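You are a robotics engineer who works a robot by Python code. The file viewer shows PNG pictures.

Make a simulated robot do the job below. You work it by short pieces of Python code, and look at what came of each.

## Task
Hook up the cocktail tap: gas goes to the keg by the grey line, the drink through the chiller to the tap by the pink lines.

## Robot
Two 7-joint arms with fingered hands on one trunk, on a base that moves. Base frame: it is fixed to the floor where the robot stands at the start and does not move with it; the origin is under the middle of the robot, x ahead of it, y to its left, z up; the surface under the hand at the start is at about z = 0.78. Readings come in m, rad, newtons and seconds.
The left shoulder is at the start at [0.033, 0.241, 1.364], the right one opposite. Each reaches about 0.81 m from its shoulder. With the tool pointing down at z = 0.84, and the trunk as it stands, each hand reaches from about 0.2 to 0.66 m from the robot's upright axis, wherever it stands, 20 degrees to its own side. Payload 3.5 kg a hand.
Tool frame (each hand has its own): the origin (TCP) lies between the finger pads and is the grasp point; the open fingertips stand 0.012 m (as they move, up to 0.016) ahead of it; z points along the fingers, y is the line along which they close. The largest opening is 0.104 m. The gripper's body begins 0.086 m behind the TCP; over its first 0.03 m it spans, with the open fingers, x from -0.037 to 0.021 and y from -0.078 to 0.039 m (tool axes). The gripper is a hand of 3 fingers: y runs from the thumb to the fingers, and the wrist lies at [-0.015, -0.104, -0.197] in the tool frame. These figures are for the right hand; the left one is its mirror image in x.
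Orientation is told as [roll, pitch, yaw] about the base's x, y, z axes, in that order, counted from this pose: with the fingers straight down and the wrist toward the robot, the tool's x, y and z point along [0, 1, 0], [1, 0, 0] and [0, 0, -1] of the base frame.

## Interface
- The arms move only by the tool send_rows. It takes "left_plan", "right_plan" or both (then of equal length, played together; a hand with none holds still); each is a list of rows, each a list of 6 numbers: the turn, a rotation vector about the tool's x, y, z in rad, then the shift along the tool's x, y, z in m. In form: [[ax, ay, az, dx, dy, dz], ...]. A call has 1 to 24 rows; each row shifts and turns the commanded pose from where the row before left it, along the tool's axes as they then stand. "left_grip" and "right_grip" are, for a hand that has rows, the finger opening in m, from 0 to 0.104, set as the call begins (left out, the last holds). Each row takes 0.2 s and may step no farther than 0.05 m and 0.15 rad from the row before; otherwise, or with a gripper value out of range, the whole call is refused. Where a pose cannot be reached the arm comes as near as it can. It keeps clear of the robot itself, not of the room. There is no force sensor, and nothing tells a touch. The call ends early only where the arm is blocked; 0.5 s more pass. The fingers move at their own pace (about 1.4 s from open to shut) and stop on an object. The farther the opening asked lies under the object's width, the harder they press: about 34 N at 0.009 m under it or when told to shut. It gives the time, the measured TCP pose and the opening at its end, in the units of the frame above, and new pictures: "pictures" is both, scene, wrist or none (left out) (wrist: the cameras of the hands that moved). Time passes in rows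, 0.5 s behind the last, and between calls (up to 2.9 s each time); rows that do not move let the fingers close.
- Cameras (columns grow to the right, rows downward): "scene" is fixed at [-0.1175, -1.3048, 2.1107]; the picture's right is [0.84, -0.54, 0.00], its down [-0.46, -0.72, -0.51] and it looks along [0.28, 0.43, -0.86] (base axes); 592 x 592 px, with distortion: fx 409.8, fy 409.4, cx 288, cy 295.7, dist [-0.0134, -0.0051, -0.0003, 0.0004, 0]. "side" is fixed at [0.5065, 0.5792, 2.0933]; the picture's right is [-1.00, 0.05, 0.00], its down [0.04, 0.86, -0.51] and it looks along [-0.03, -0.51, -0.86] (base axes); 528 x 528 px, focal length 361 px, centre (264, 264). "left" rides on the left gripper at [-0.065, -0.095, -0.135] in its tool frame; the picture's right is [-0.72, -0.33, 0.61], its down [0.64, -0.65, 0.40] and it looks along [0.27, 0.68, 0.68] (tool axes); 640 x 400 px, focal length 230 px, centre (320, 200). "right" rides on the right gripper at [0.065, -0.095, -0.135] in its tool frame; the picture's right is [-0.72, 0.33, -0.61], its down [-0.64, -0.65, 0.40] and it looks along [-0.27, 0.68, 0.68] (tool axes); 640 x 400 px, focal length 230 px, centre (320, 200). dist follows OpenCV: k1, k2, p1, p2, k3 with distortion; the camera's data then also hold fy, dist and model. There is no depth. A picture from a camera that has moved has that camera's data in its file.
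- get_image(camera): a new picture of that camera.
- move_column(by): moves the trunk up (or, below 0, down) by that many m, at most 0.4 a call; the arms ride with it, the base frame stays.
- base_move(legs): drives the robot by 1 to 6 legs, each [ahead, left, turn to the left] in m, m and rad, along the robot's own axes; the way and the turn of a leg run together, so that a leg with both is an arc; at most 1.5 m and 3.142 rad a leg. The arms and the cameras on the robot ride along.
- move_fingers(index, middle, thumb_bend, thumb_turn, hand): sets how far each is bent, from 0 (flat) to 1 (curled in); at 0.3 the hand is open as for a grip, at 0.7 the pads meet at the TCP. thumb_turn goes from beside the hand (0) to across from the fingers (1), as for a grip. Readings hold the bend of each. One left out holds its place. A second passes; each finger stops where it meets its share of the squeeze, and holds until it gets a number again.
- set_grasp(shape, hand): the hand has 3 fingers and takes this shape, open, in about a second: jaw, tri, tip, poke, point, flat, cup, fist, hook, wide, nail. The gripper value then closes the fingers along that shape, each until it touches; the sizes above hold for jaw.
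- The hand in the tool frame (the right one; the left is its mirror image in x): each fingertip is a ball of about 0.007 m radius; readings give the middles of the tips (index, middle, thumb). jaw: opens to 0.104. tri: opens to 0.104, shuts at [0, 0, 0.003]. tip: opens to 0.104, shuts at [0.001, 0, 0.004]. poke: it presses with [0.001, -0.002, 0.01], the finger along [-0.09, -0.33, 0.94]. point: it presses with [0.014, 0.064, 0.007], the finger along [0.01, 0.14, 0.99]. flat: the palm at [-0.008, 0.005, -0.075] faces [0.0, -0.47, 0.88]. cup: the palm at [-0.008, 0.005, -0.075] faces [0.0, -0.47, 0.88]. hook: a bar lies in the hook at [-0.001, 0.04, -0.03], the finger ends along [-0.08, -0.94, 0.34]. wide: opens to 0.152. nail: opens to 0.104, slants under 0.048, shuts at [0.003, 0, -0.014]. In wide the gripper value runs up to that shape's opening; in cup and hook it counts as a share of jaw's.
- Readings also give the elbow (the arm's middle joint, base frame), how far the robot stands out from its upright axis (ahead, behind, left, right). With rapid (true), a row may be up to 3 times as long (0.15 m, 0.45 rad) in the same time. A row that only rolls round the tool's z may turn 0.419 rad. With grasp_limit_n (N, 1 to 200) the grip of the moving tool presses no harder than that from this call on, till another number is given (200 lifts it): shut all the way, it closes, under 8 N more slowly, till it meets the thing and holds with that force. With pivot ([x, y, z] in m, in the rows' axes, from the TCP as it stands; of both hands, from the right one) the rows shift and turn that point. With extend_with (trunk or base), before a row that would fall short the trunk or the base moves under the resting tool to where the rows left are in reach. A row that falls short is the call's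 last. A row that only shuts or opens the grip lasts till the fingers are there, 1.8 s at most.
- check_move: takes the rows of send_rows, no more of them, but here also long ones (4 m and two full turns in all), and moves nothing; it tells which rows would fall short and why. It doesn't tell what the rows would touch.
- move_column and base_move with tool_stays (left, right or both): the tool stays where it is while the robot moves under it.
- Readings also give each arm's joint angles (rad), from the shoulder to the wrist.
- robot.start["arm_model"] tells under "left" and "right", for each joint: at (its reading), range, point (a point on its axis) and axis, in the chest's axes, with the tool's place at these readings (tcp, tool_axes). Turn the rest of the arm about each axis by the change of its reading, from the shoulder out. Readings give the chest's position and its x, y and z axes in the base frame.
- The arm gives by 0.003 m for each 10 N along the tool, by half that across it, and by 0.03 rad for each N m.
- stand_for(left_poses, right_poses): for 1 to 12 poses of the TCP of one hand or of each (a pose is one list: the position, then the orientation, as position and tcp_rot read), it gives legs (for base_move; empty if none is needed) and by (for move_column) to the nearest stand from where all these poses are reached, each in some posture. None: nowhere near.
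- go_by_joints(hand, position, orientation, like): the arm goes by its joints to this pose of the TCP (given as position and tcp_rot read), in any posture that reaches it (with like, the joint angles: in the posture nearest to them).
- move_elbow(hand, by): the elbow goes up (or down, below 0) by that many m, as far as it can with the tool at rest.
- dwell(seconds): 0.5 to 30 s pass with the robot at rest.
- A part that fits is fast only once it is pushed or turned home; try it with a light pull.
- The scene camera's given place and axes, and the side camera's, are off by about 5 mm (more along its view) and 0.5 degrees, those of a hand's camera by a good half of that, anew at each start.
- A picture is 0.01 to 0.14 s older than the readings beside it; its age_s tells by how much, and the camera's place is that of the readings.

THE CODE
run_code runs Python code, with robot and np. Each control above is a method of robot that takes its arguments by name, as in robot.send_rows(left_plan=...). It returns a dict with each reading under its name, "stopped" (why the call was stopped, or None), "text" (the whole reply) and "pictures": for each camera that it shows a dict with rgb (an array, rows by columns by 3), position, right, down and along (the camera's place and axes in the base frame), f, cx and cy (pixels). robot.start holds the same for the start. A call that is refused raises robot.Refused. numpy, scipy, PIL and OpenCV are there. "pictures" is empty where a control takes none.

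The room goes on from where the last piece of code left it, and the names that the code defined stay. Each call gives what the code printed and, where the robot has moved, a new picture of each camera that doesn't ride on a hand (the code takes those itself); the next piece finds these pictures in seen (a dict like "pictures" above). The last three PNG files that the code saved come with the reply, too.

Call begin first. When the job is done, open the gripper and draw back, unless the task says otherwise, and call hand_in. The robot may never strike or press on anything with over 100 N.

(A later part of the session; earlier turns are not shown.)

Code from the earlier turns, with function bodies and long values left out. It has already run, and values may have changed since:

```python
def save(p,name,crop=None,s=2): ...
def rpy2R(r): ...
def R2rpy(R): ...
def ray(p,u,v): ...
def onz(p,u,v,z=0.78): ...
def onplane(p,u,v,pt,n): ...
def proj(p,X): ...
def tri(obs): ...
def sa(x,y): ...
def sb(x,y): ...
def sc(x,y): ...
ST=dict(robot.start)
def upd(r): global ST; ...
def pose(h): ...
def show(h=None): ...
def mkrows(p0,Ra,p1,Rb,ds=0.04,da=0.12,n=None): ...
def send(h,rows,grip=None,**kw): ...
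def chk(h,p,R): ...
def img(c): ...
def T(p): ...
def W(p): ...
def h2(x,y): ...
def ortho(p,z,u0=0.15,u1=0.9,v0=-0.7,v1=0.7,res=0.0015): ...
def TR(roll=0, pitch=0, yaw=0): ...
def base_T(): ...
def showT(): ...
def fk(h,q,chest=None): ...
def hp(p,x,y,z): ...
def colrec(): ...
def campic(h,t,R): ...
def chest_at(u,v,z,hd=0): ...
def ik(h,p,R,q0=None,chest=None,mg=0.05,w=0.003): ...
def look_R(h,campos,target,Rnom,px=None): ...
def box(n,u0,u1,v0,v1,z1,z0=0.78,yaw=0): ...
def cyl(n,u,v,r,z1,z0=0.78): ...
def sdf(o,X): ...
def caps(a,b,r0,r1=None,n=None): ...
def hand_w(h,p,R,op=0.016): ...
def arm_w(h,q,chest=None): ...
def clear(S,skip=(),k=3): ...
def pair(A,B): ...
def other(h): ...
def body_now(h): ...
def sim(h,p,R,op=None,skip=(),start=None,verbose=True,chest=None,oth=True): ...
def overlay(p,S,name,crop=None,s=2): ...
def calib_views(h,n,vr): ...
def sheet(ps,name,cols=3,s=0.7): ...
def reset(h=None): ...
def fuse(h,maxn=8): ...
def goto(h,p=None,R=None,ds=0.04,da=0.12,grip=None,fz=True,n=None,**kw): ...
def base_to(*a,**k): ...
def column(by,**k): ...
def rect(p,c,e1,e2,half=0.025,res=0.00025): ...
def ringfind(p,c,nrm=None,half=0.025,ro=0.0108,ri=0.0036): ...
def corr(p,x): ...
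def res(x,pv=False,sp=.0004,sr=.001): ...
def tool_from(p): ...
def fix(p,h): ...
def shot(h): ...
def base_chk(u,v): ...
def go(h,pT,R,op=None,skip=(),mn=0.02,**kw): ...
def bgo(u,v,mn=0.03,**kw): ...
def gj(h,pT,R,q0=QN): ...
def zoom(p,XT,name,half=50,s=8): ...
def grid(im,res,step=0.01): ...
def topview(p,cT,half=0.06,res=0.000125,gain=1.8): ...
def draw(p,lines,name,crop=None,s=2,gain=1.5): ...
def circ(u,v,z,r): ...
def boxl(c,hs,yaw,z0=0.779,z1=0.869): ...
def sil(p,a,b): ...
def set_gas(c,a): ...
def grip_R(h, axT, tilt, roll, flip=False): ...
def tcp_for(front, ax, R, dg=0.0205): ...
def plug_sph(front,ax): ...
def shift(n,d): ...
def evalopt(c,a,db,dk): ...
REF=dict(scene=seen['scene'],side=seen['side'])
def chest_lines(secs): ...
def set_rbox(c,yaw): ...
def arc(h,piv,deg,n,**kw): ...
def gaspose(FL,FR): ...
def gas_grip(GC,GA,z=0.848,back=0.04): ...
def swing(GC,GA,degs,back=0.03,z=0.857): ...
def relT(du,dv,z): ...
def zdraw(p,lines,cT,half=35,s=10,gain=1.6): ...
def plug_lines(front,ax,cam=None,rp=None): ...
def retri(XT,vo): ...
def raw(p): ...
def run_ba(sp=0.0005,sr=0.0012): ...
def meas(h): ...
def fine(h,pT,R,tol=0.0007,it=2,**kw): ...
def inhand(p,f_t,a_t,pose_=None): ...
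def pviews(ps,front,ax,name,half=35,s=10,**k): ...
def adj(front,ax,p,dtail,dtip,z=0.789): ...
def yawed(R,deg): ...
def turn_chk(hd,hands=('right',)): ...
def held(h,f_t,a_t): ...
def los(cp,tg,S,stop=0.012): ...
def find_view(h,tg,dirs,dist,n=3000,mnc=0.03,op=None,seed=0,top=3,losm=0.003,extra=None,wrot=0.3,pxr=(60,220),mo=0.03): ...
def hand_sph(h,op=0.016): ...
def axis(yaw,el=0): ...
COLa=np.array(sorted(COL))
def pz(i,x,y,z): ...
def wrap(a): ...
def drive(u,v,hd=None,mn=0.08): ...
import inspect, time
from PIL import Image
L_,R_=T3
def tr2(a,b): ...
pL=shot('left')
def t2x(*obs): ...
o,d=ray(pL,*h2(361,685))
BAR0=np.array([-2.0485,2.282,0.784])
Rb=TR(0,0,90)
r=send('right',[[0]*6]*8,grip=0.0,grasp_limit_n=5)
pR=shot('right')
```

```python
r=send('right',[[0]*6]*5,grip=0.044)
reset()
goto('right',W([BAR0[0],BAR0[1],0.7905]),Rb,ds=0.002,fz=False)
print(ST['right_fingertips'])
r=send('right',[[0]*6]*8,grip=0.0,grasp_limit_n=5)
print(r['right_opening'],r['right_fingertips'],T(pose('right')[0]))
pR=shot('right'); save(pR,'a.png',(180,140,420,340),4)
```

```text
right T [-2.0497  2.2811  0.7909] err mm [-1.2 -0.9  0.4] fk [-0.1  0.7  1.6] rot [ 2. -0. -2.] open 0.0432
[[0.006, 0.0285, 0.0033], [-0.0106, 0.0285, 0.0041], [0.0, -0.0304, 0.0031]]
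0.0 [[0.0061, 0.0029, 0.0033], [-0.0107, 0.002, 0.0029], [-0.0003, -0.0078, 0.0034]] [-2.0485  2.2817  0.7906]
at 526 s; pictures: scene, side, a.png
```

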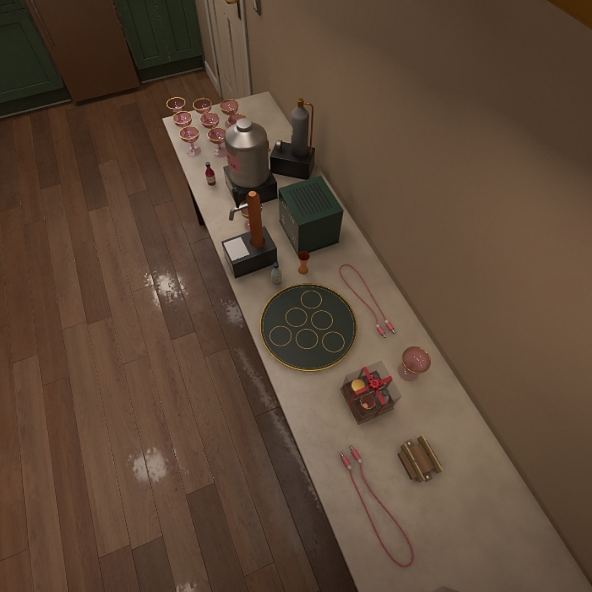

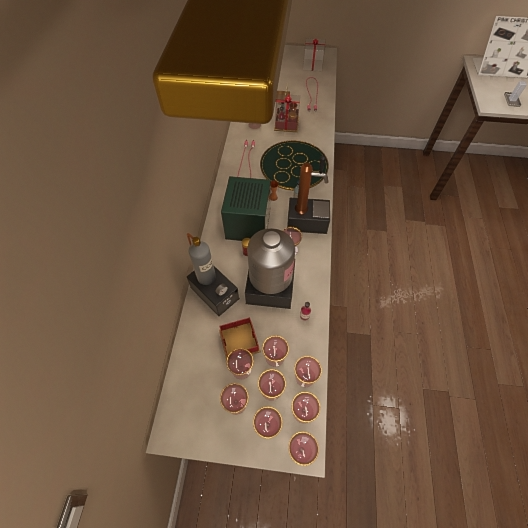

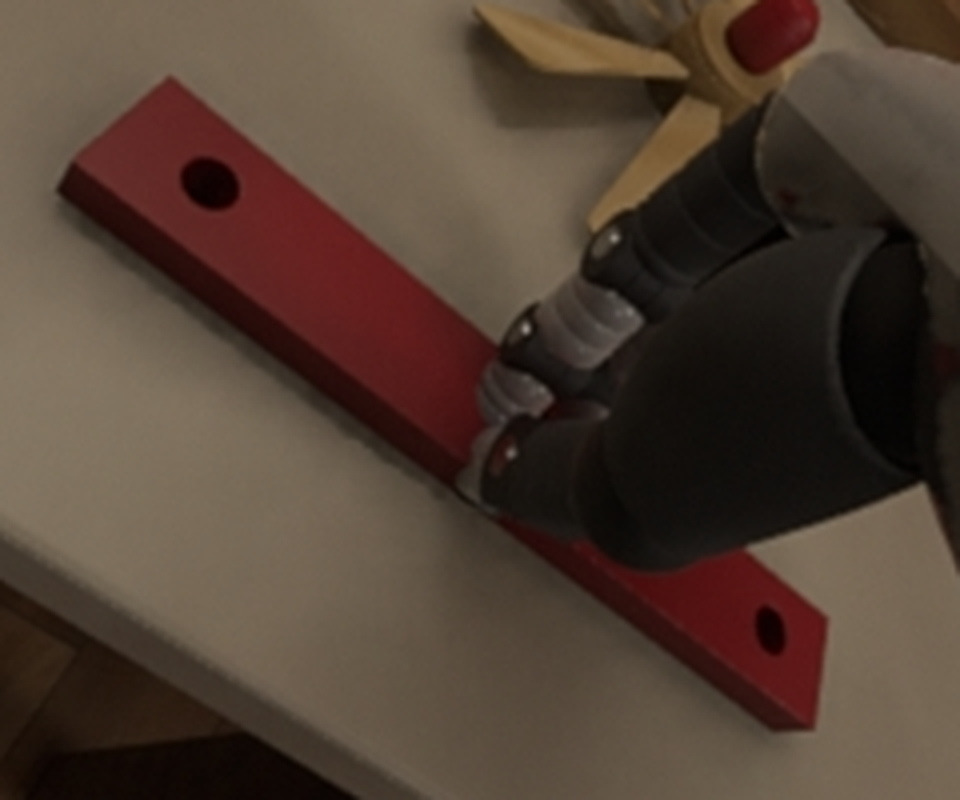

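```python
reset()
goto('right',W([BAR0[0],BAR0[1],0.90]),Rb,grip=0.016)
go('right',relT(0.45,-0.2,1.05),TR(0,-25,94))
column(0.15)
drive(-2.25,1.62)
drive(-0.8,1.6,0)
showT()
```

```text
right T [-2.0497  2.2806  0.8984] err mm [-1.2 -1.4 -1.6] fk [ 0.7 -0.9 -1.6] rot [-1. -3.  5.] open 0.0151
sim right ikerr 0.0000 [(0.1016, 'h:k_prop'), (0.136, 'h:t3'), (0.1766, 'h:k_base'), (0.2428, 'a:k_prop')] other 0.238 q [ 0.08  0.36 -0.23  2.41  0.04 -1.29  0.37]
right T [-2.04    2.2467  1.0499] err mm [ 0.6  0.7 -0.1] fk [-0.5  0.5 -1.3] rot [ 3. -3.  4.] open 0.0148
chest [-2.2484  1.8039  1.4547] None
base path (0.2905, 'k_sp')
None
base [-2.2543  1.6177] 89.32412026089534
base path (0.299, 'cab')
None
turn (0.2835, 'cab')
None
base [-0.789   1.5968] 0.9740282517224004
left T [-0.3386  1.8053  1.1984] rpy [ -0.2 -25.   -4.2] open 0.0292 q [0.054, 0.225, -0.155, 2.349, 0.056, -1.276, 0.216] elb [-0.7241  1.9053  1.1627]
right T [-0.332   1.4022  1.2004] rpy [ -0.1 -25.    5.8] open 0.0148 q [0.07, 0.304, -0.195, 2.347, 0.061, -1.269, 0.298] elb [-0.7111  1.2754  1.1674]
base (array([-0.789 ,  1.5968]), 0.017000000000000015) chest [-0.7816  1.5986  1.4549] t 543.9
at 544 s; pictures: scene, side
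```

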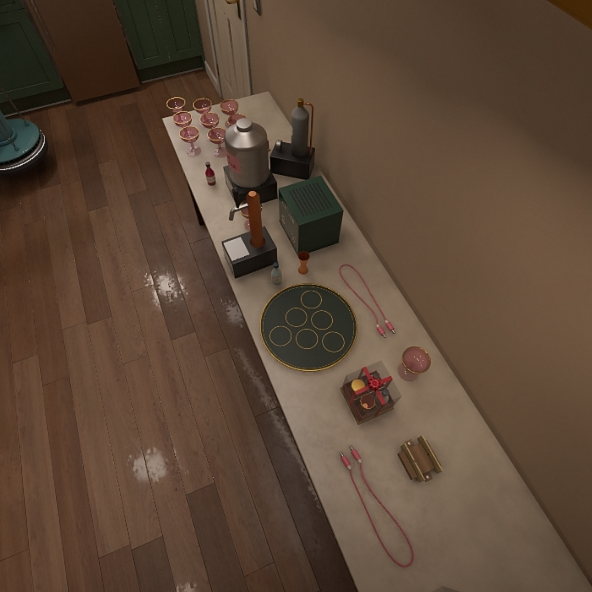

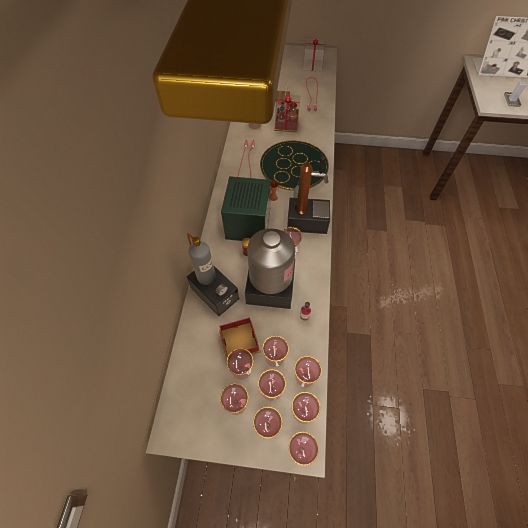

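```python
ps=REF['side']
print(T(onz(ps,312.0,70.2,0.78)), T(onz(ps,302.5,70.5,0.78)),T(onz(ps,322,71,0.78)))
for z in (0.93,0.95,0.97): print(z,T(onz(ps,315.2,41.2,z)))
box('wallS',-3,1,-2.1,-1.92,2.5,0)
box('cover',0.3,0.46,-1.8,-1.62,0.97)
drive(-0.4,0.6,0)
drive(-0.3,-0.72,0)
column(-0.15)
robot.dwell(seconds=0.5)
TRAY=[shot('left'),shot('right')]
save(TRAY[0],'a.png'); save(TRAY[1],'b.png'); showT()
```

```text
[ 0.3588 -1.566   0.78  ] [ 0.4176 -1.5559  0.78  ] [ 0.2964 -1.5646  0.78  ]
0.93 [ 0.359  -1.6123  0.93  ]
0.95 [ 0.3598 -1.5734  0.95  ]
0.97 [ 0.3605 -1.5344  0.97  ]
base path (0.3463, 'cab')
None
turn (0.3474, 'g5')
None
base [-0.4011  0.6383] 0.2291831180523295
base path (0.1041, 'spout')
None
turn (0.1445, 'spout')
None
base [-0.3286 -0.6758] -0.11459155902616475
chest [-0.3081 -0.6747  1.3057] None
left T [ 0.1199 -0.4735  1.0504] rpy [ -0.1 -25.1  -5. ] open 0.0292 q [0.052, 0.229, -0.152, 2.412, 0.047, -1.288, 0.22] elb [-0.2648 -0.3699  1.0108]
right T [ 0.121  -0.8769  1.0514] rpy [ -0.2 -25.2   5. ] open 0.0148 q [0.061, 0.274, -0.171, 2.409, 0.049, -1.283, 0.265] elb [-0.2578 -0.9904  1.0113]
base (array([-0.3287, -0.6758]), -0.0030000000000000027) chest [-0.3081 -0.6747  1.3057] t 560.0
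at 561 s; pictures: scene, side, a.png, b.png
```

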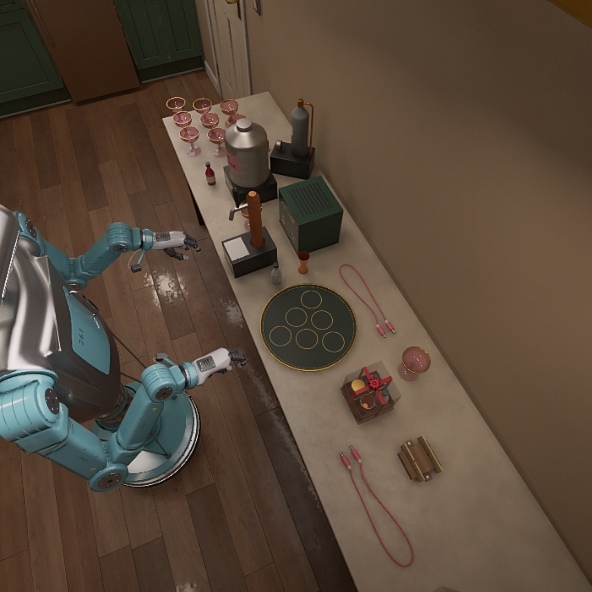

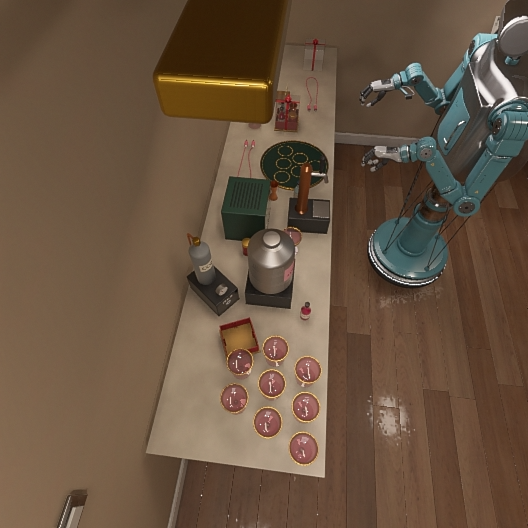

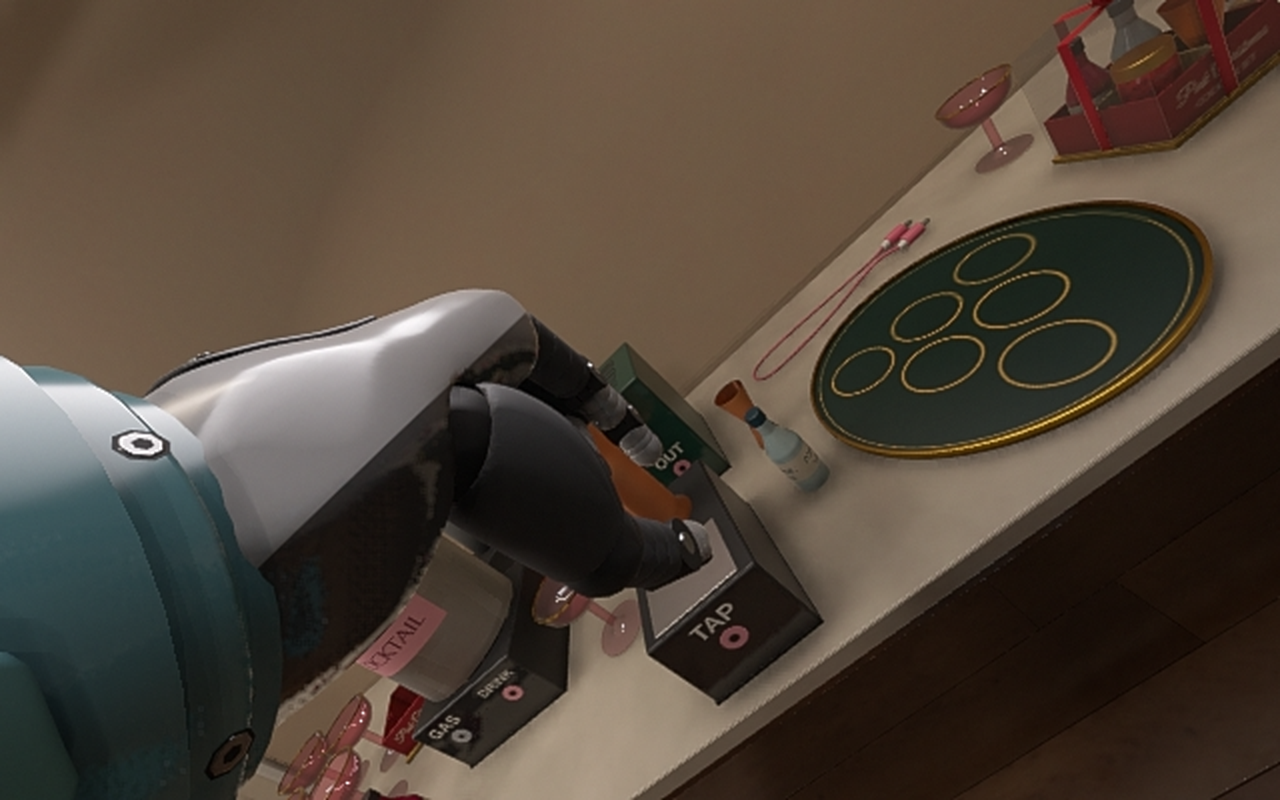

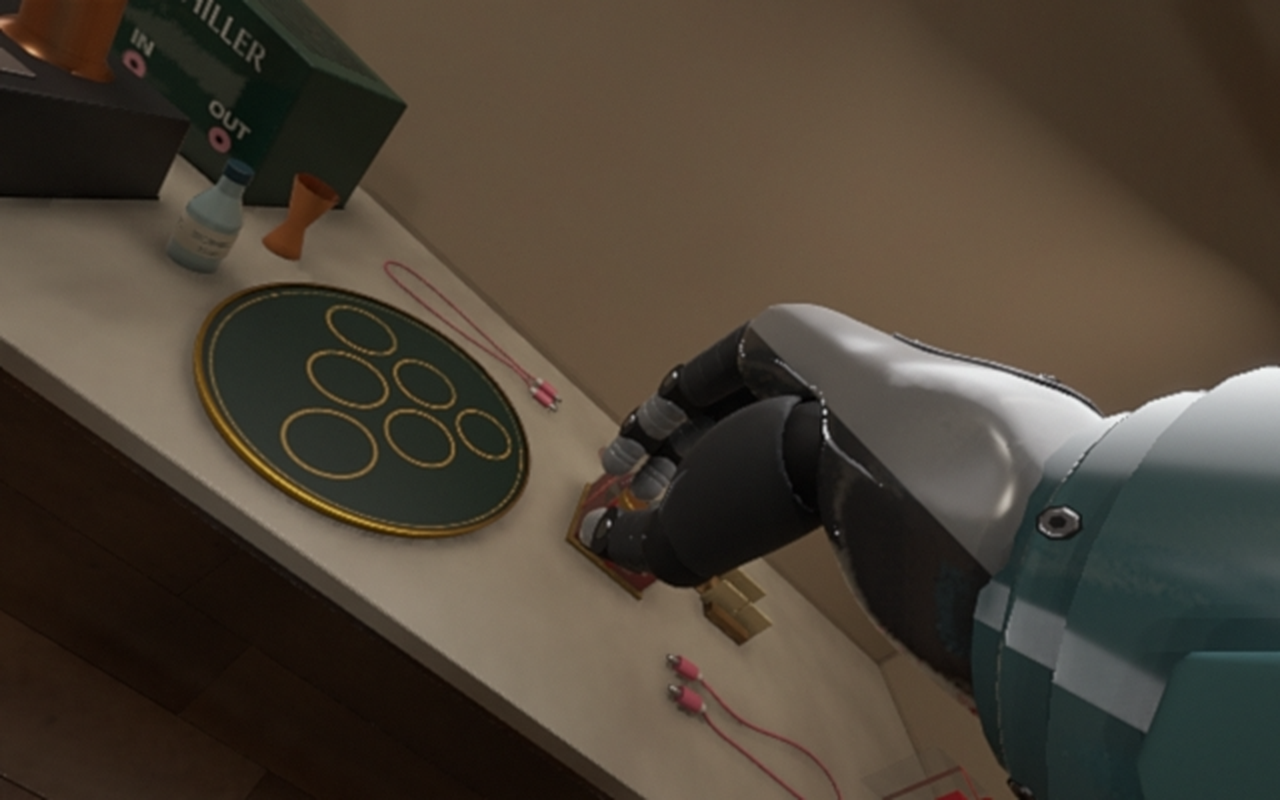

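```python
drive(-0.25,-1.40,0)
robot.dwell(seconds=0.5)
CV=[shot('left'),shot('right')]
save(CV[0],'a.png'); save(CV[1],'b.png'); showT()
```

```text
base path (0.1123, 'cover')
None
turn (0.1112, 'cover')
None
base [-0.2529 -1.4192] 0.0
left T [ 0.1977 -1.2174  1.0494] rpy [ -0.2 -24.9  -4.8] open 0.0292 q [0.049, 0.229, -0.152, 2.41, 0.045, -1.283, 0.22] elb [-0.1895 -1.1162  1.0135]
right T [ 0.1999 -1.6204  1.0494] rpy [ -0.2 -25.    5.4] open 0.0148 q [0.059, 0.274, -0.171, 2.409, 0.049, -1.283, 0.265] elb [-0.1822 -1.7374  1.0155]
base (array([-0.2529, -1.4192]), 0.0) chest [-0.2304 -1.4201  1.3061] t 565.2
at 566 s; pictures: scene, side, a.png, b.png
```

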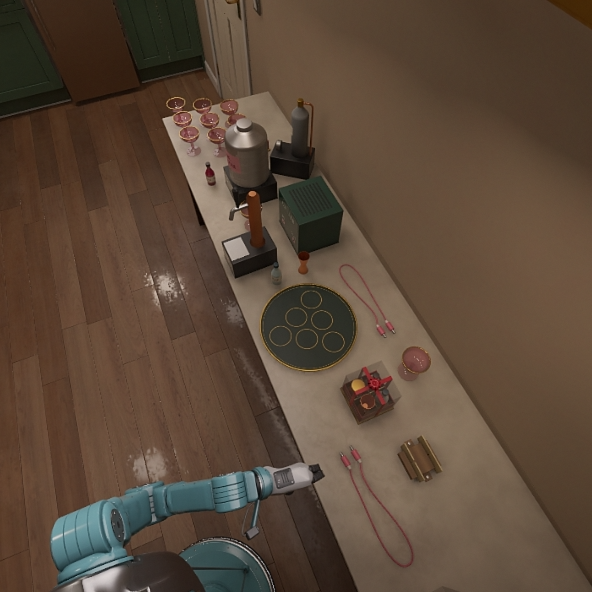

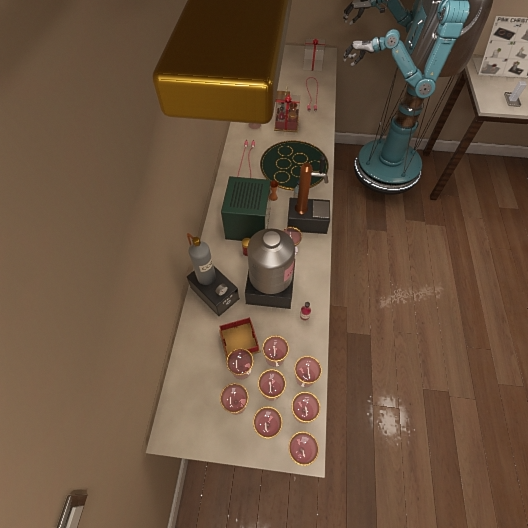

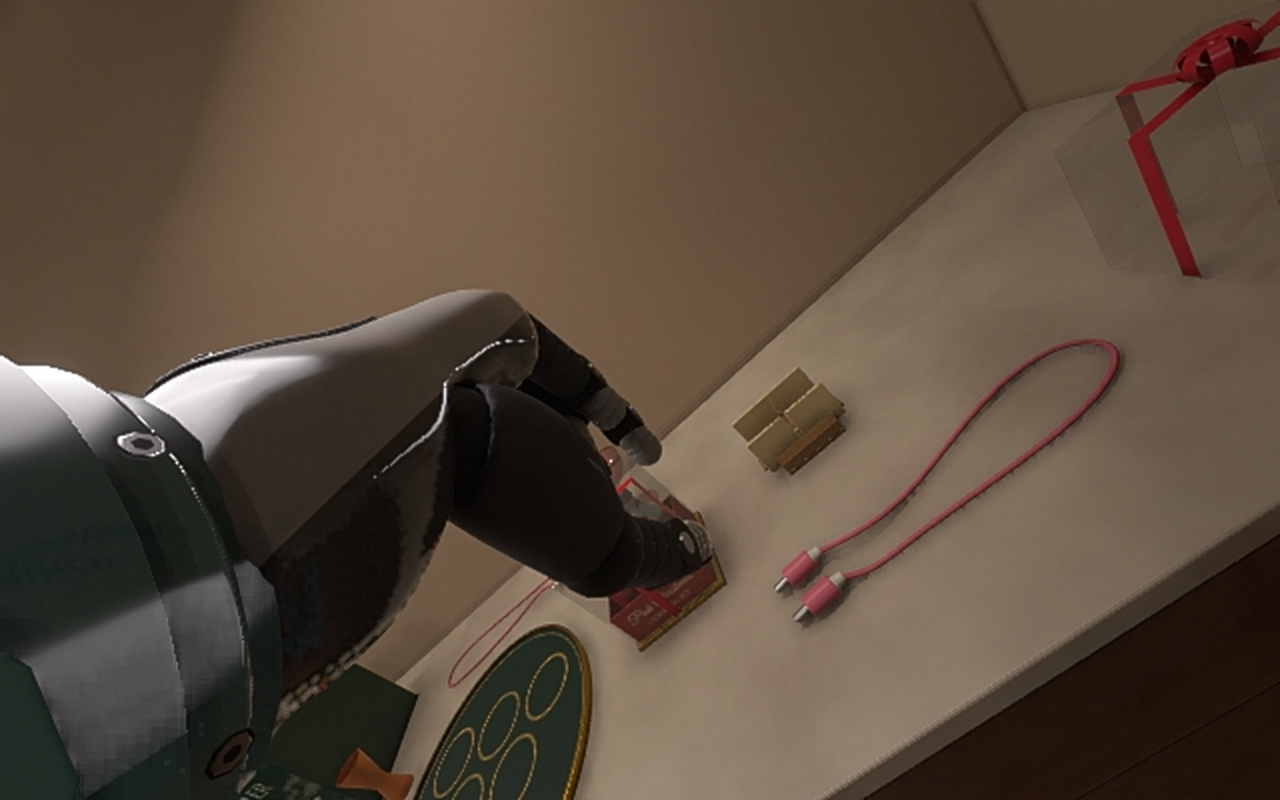

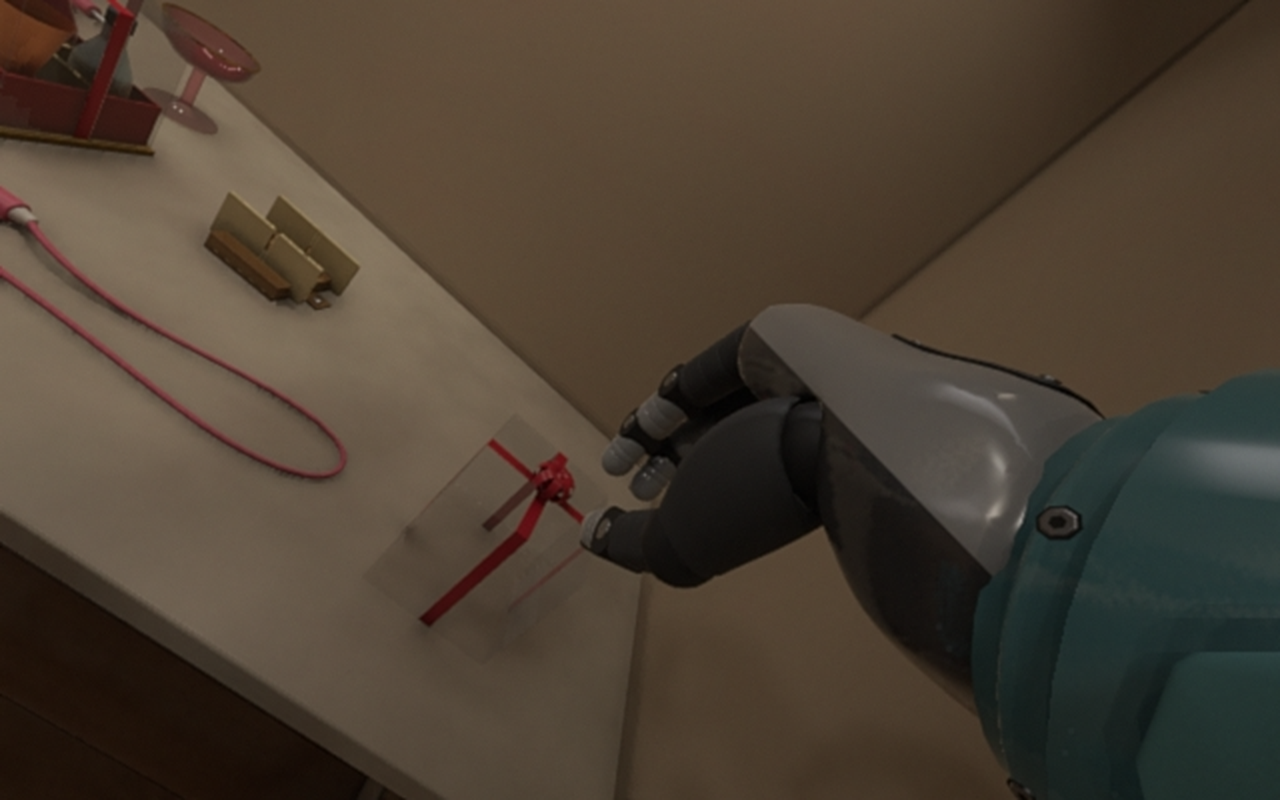

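```python
pL,pR=CV
print('+v top',t2x((pL,1138,139),(pR,492,443)))
print('+v bottom',hp(pL,1191,275,0.78))
print('front bottom',hp(pR,425,623,0.78),'back bottom',hp(pR,487,528,0.78),'-v bottom',hp(pR,510,608,0.78))
print('corners bottom',hp(pR,364,576,0.78),hp(pR,486,662,0.78),hp(pL,1110,268,0.78))
print('bow',t2x((pL,1218,45),(pR,556,476)))
for z in (0.92,0.93): print(z,hp(pR,525,537,z),hp(pR,492,443,z),hp(pL,1124,95,z),hp(pR,518,412,z),hp(pL,1056,152,z))
save(pR,'a.png',(170,190,320,340),7); save(pL,'b.png',(510,0,640,150),7)
```

```text
+v top (array([ 0.3743, -1.5768,  0.9062]), [array([0.2, 0.1]), array([ 0.1, -0.1])])
+v bottom [ 0.3735 -1.5746  0.78  ]
front bottom [ 0.3096 -1.6365  0.78  ] back bottom [ 0.434  -1.6364  0.78  ] -v bottom [ 0.3715 -1.6974  0.78  ]
corners bottom [ 0.3112 -1.5756  0.78  ] [ 0.3136 -1.6981  0.78  ] [ 0.4334 -1.574   0.78  ]
bow (array([ 0.3687, -1.6327,  0.9256]), [array([-0.1, -0.1]), array([-0.1,  0.1])])
0.92 [ 0.2964 -1.6348  0.92  ] [ 0.3541 -1.5762  0.92  ] [ 0.4077 -1.6105  0.92  ] [ 0.4155 -1.5753  0.92  ] [ 0.4106 -1.5571  0.92  ]
0.93 [ 0.2847 -1.6317  0.93  ] [ 0.3397 -1.5759  0.93  ] [ 0.391  -1.5945  0.93  ] [ 0.3982 -1.5749  0.93  ] [ 0.3938 -1.5436  0.93  ]
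at 566 s; pictures: a.png, b.png
```

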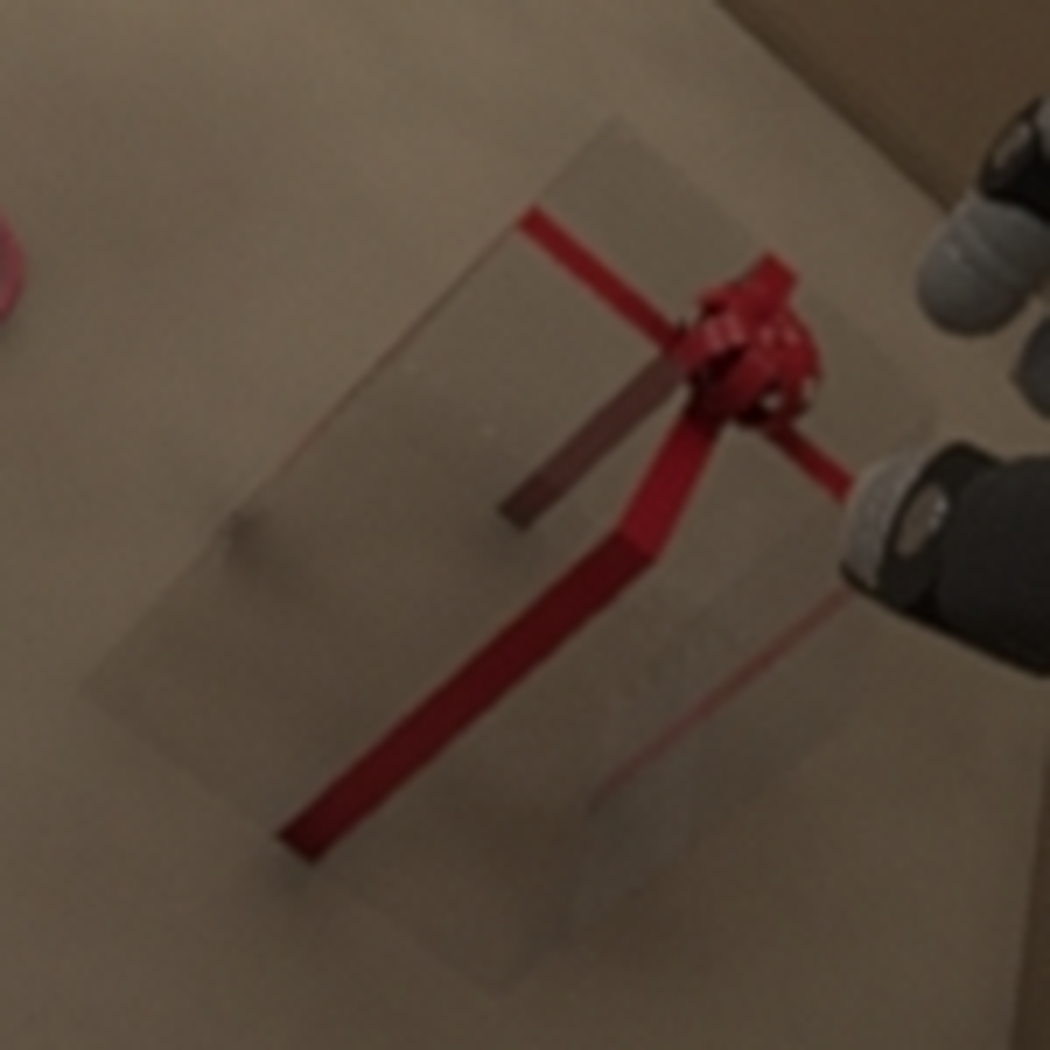

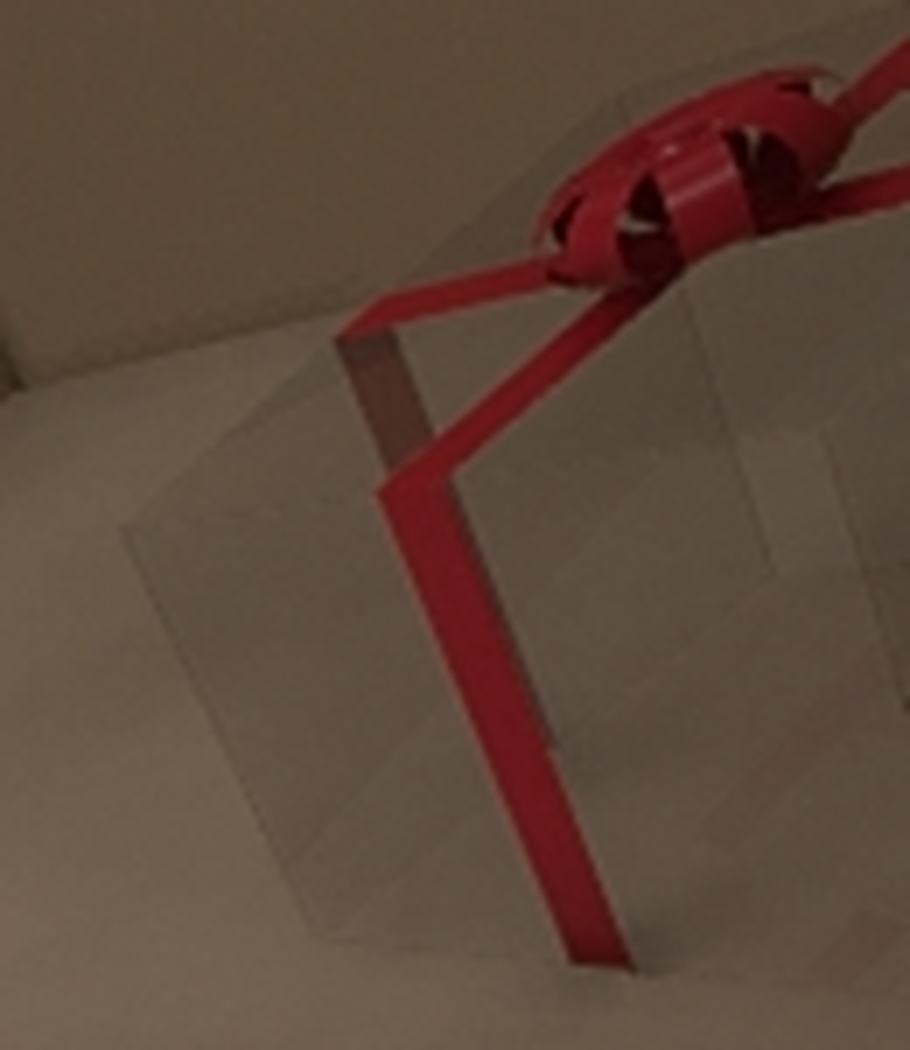

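```python
COV0=np.array([0.372,-1.636,0.78])
box('cover',0.31,0.434,-1.698,-1.574,0.906); cyl('bow',0.372,-1.636,0.022,0.927)
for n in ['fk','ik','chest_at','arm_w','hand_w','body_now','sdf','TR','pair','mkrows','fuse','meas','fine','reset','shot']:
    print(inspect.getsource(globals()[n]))
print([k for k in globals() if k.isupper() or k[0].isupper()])
```

```text
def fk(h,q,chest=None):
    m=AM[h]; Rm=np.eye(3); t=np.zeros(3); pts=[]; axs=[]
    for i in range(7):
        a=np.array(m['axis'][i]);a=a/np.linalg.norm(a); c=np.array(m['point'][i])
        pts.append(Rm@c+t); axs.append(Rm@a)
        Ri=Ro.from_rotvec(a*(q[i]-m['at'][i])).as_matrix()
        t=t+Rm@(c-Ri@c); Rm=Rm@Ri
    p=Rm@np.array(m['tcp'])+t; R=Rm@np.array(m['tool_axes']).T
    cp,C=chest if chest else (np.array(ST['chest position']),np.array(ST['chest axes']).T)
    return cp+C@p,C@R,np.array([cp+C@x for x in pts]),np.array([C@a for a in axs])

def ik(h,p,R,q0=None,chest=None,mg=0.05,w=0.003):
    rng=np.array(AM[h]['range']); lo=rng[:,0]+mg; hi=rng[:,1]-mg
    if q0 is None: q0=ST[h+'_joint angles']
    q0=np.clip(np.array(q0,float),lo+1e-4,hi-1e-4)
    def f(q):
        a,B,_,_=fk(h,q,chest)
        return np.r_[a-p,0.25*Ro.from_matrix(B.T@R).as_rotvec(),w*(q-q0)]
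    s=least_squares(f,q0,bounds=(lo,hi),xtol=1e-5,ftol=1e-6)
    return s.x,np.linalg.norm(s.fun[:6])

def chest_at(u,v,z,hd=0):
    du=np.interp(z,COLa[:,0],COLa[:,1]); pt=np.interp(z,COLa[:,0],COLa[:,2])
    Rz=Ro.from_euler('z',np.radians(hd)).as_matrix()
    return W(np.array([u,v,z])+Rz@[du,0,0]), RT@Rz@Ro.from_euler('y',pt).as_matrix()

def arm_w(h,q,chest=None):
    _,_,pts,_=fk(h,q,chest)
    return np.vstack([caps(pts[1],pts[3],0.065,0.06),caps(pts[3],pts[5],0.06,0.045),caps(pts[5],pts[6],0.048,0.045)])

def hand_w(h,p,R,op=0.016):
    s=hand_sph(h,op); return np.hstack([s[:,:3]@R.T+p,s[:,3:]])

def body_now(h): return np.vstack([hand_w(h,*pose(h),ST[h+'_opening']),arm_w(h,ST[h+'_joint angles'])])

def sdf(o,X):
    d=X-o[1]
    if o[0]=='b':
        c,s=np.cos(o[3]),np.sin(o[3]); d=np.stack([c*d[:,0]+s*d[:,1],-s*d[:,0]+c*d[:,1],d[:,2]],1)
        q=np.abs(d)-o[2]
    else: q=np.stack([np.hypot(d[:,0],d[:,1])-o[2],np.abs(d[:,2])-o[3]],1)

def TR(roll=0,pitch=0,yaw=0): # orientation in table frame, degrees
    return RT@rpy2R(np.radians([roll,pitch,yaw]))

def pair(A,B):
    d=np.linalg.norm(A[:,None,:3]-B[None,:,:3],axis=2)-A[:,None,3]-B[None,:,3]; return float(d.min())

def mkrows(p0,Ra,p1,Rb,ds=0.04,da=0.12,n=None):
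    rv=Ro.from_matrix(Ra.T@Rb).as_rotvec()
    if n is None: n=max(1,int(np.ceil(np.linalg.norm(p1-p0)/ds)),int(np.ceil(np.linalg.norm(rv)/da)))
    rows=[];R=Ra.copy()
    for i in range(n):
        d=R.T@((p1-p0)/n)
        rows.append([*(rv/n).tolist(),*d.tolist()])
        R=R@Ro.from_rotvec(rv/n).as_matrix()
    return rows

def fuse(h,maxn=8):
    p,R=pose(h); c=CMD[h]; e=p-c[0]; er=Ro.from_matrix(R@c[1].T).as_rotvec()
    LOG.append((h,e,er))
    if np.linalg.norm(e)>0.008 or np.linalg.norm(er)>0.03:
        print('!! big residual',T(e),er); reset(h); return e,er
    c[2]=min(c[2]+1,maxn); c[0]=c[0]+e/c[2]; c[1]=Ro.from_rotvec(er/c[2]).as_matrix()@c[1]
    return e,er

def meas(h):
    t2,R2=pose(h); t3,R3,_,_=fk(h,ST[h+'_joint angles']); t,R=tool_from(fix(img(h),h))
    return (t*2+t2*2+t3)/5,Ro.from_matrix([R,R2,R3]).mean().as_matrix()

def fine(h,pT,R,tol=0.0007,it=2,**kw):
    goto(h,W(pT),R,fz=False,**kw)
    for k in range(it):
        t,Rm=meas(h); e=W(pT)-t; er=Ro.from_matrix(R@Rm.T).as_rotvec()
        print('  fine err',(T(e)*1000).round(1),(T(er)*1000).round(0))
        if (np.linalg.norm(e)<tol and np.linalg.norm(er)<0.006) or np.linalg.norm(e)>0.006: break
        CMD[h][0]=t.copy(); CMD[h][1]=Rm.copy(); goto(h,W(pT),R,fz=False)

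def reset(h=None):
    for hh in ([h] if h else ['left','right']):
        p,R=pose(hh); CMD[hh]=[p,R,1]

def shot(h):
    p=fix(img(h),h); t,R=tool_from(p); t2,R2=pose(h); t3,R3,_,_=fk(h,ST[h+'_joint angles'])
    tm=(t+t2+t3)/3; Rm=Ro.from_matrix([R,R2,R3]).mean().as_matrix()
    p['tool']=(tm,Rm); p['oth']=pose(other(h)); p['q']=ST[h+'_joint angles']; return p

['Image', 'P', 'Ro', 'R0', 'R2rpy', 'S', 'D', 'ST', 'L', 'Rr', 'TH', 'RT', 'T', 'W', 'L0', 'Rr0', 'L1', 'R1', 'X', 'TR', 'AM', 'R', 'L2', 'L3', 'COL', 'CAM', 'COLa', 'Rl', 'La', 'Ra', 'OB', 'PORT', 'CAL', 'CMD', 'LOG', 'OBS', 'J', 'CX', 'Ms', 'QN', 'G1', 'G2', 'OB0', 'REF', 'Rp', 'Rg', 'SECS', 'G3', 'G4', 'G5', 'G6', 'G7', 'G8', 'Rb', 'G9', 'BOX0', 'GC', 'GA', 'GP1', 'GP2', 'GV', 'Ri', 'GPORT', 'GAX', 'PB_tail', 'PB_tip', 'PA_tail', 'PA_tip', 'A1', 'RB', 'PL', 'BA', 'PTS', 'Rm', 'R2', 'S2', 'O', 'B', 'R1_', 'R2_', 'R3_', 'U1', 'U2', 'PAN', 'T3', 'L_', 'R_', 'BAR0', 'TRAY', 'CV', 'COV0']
at 566 s; pictures: none, as the robot has not moved
```

```python
from PIL import ImageDraw
def torso_sph():
    S=[]
    for z,xf,xb,hw in [(0.0,0.12,-0.15,0.17),(-0.1,0.14,-0.15,0.17),(-0.2,0.13,-0.14,0.16),(-0.3,0.11,-0.13,0.14),(-0.36,0.09,-0.11,0.12)]:
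        r=0.07
        for x in (xf-r,xb+r):
            for y in (-hw+r,0,hw-r): S.append([x,y,z,r])
    S+= [[0.02,0,0.25,0.11],[0.02,0.19,0,0.07],[0.02,-0.19,0,0.07]]
    return np.array(S)
TS=torso_sph()
def torso_w(chest=None):
    cp,C=chest if chest else (np.array(ST['chest position']),np.array(ST['chest axes']).T)
    return np.hstack([TS[:,:3]@C.T+cp,TS[:,3:]])
def dsph(p,S,name,crop,s):
    im=Image.fromarray(p['rgb']).crop(crop); im=im.resize((int(im.width*s),int(im.height*s)),Image.LANCZOS); d=ImageDraw.Draw(im)
    for x in S:
        c=(proj(p,x[:3])+0.5-crop[:2])*s; r=x[3]*p['f']/((x[:3]-p['position'])@p['along'])*s
        d.ellipse([c[0]-r,c[1]-r,c[0]+r,c[1]+r],outline=(255,255,0))
    im.save(name)
st=robot.start; ch0=(np.array(st['chest position']),np.array(st['chest axes']).T)
S0=np.vstack([torso_w(ch0),arm_w('left',st['left_joint angles'],ch0),arm_w('right',st['right_joint angles'],ch0)])
dsph(REF['scene'],S0,'a.png',(0,0,300,320),3.5); dsph(REF['side'],S0,'b.png',(228,180,528,528),3)
print(COLa, st['stands out'])
```

```text
[[0.9043 0.1729 0.4939]
 [1.0455 0.107  0.295 ]
 [1.1236 0.0753 0.2036]
 [1.1496 0.065  0.1784]
 [1.2031 0.0491 0.1295]
 [1.2841 0.0305 0.0732]
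 [1.3641 0.016  0.0352]
 [1.4428 0.0086 0.0155]] [0.511, 0.24, 0.481, 0.382]
at 566 s; pictures: a.png, b.png
```

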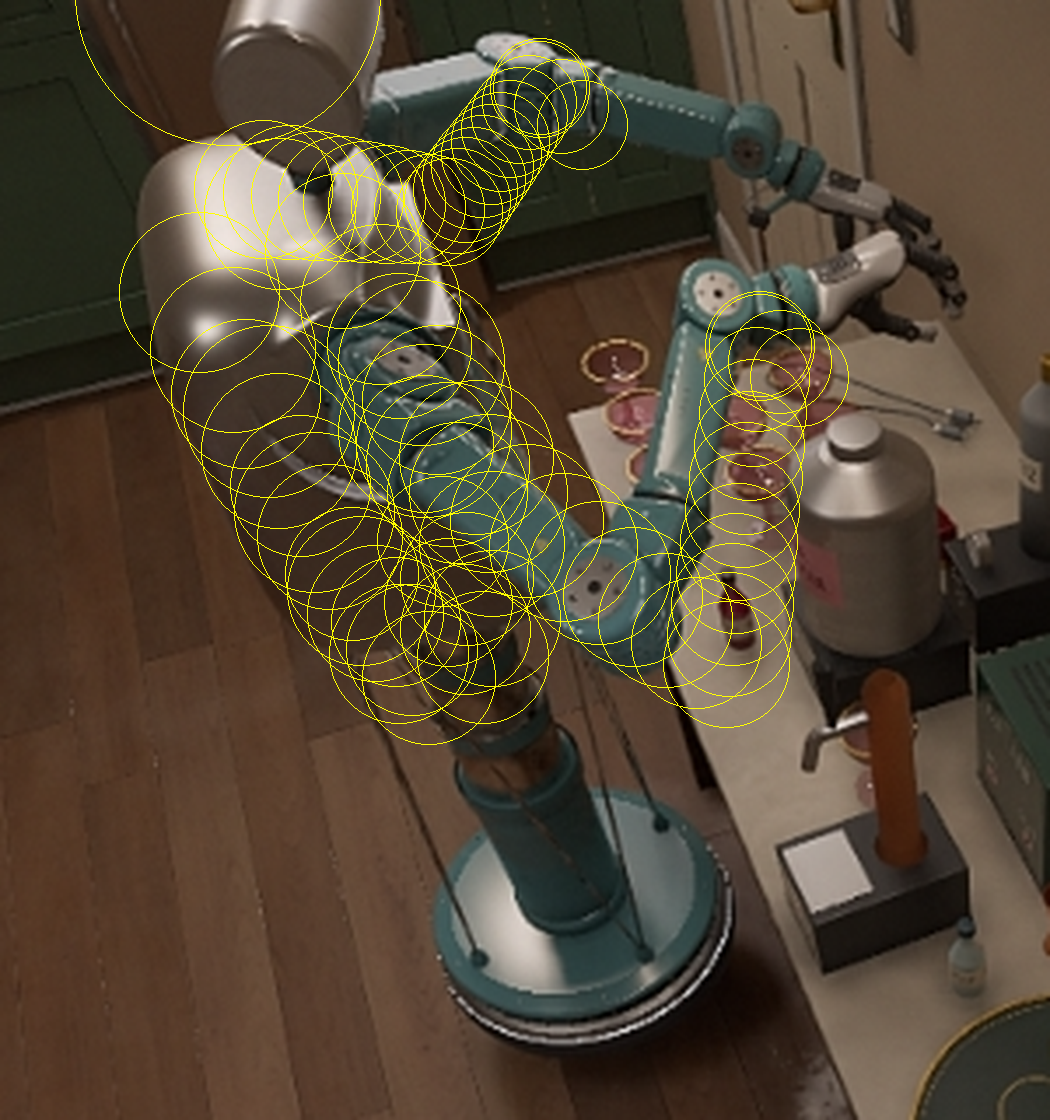

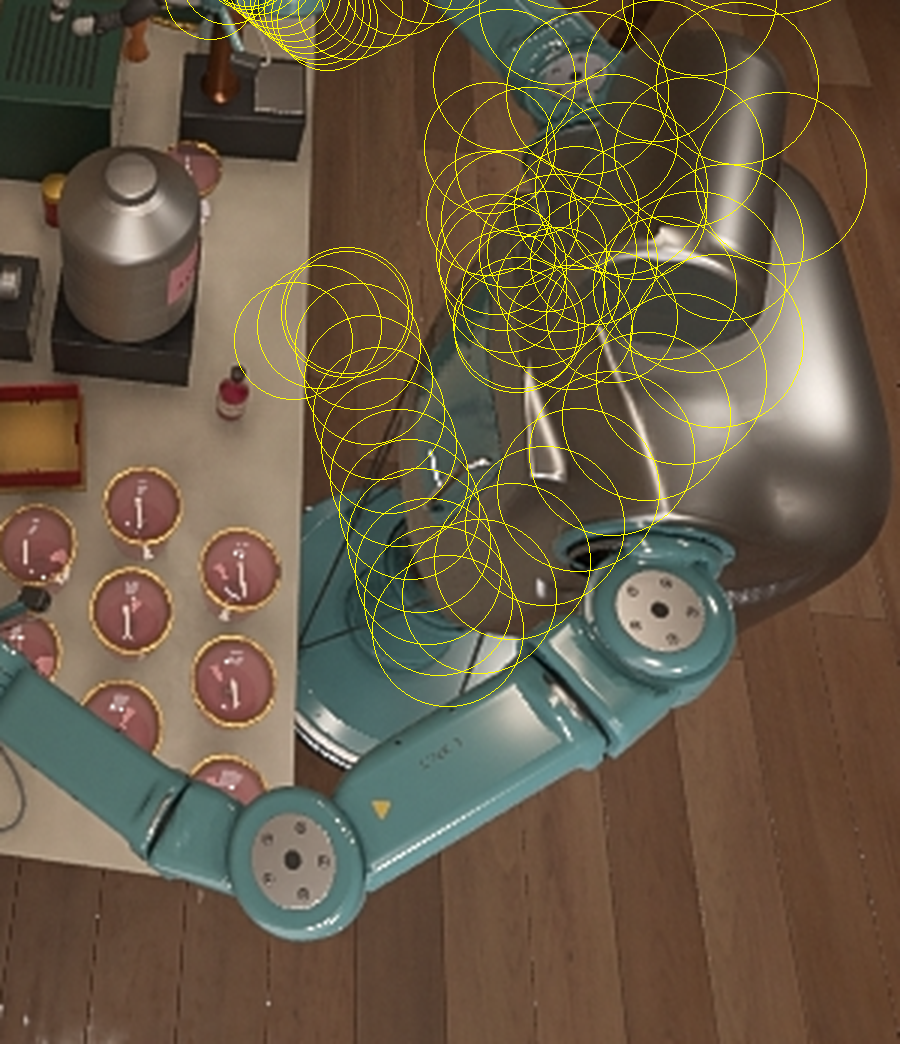

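```python
print(st['pictures'].keys())
dsph(st['pictures']['scene'],S0,'a.png',(0,0,300,360),3.2); dsph(st['pictures']['side'],S0,'b.png',(258,130,528,450),3.5)
```

```text
dict_keys(['scene', 'right', 'left', 'side'])
at 566 s; pictures: a.png, b.png
```

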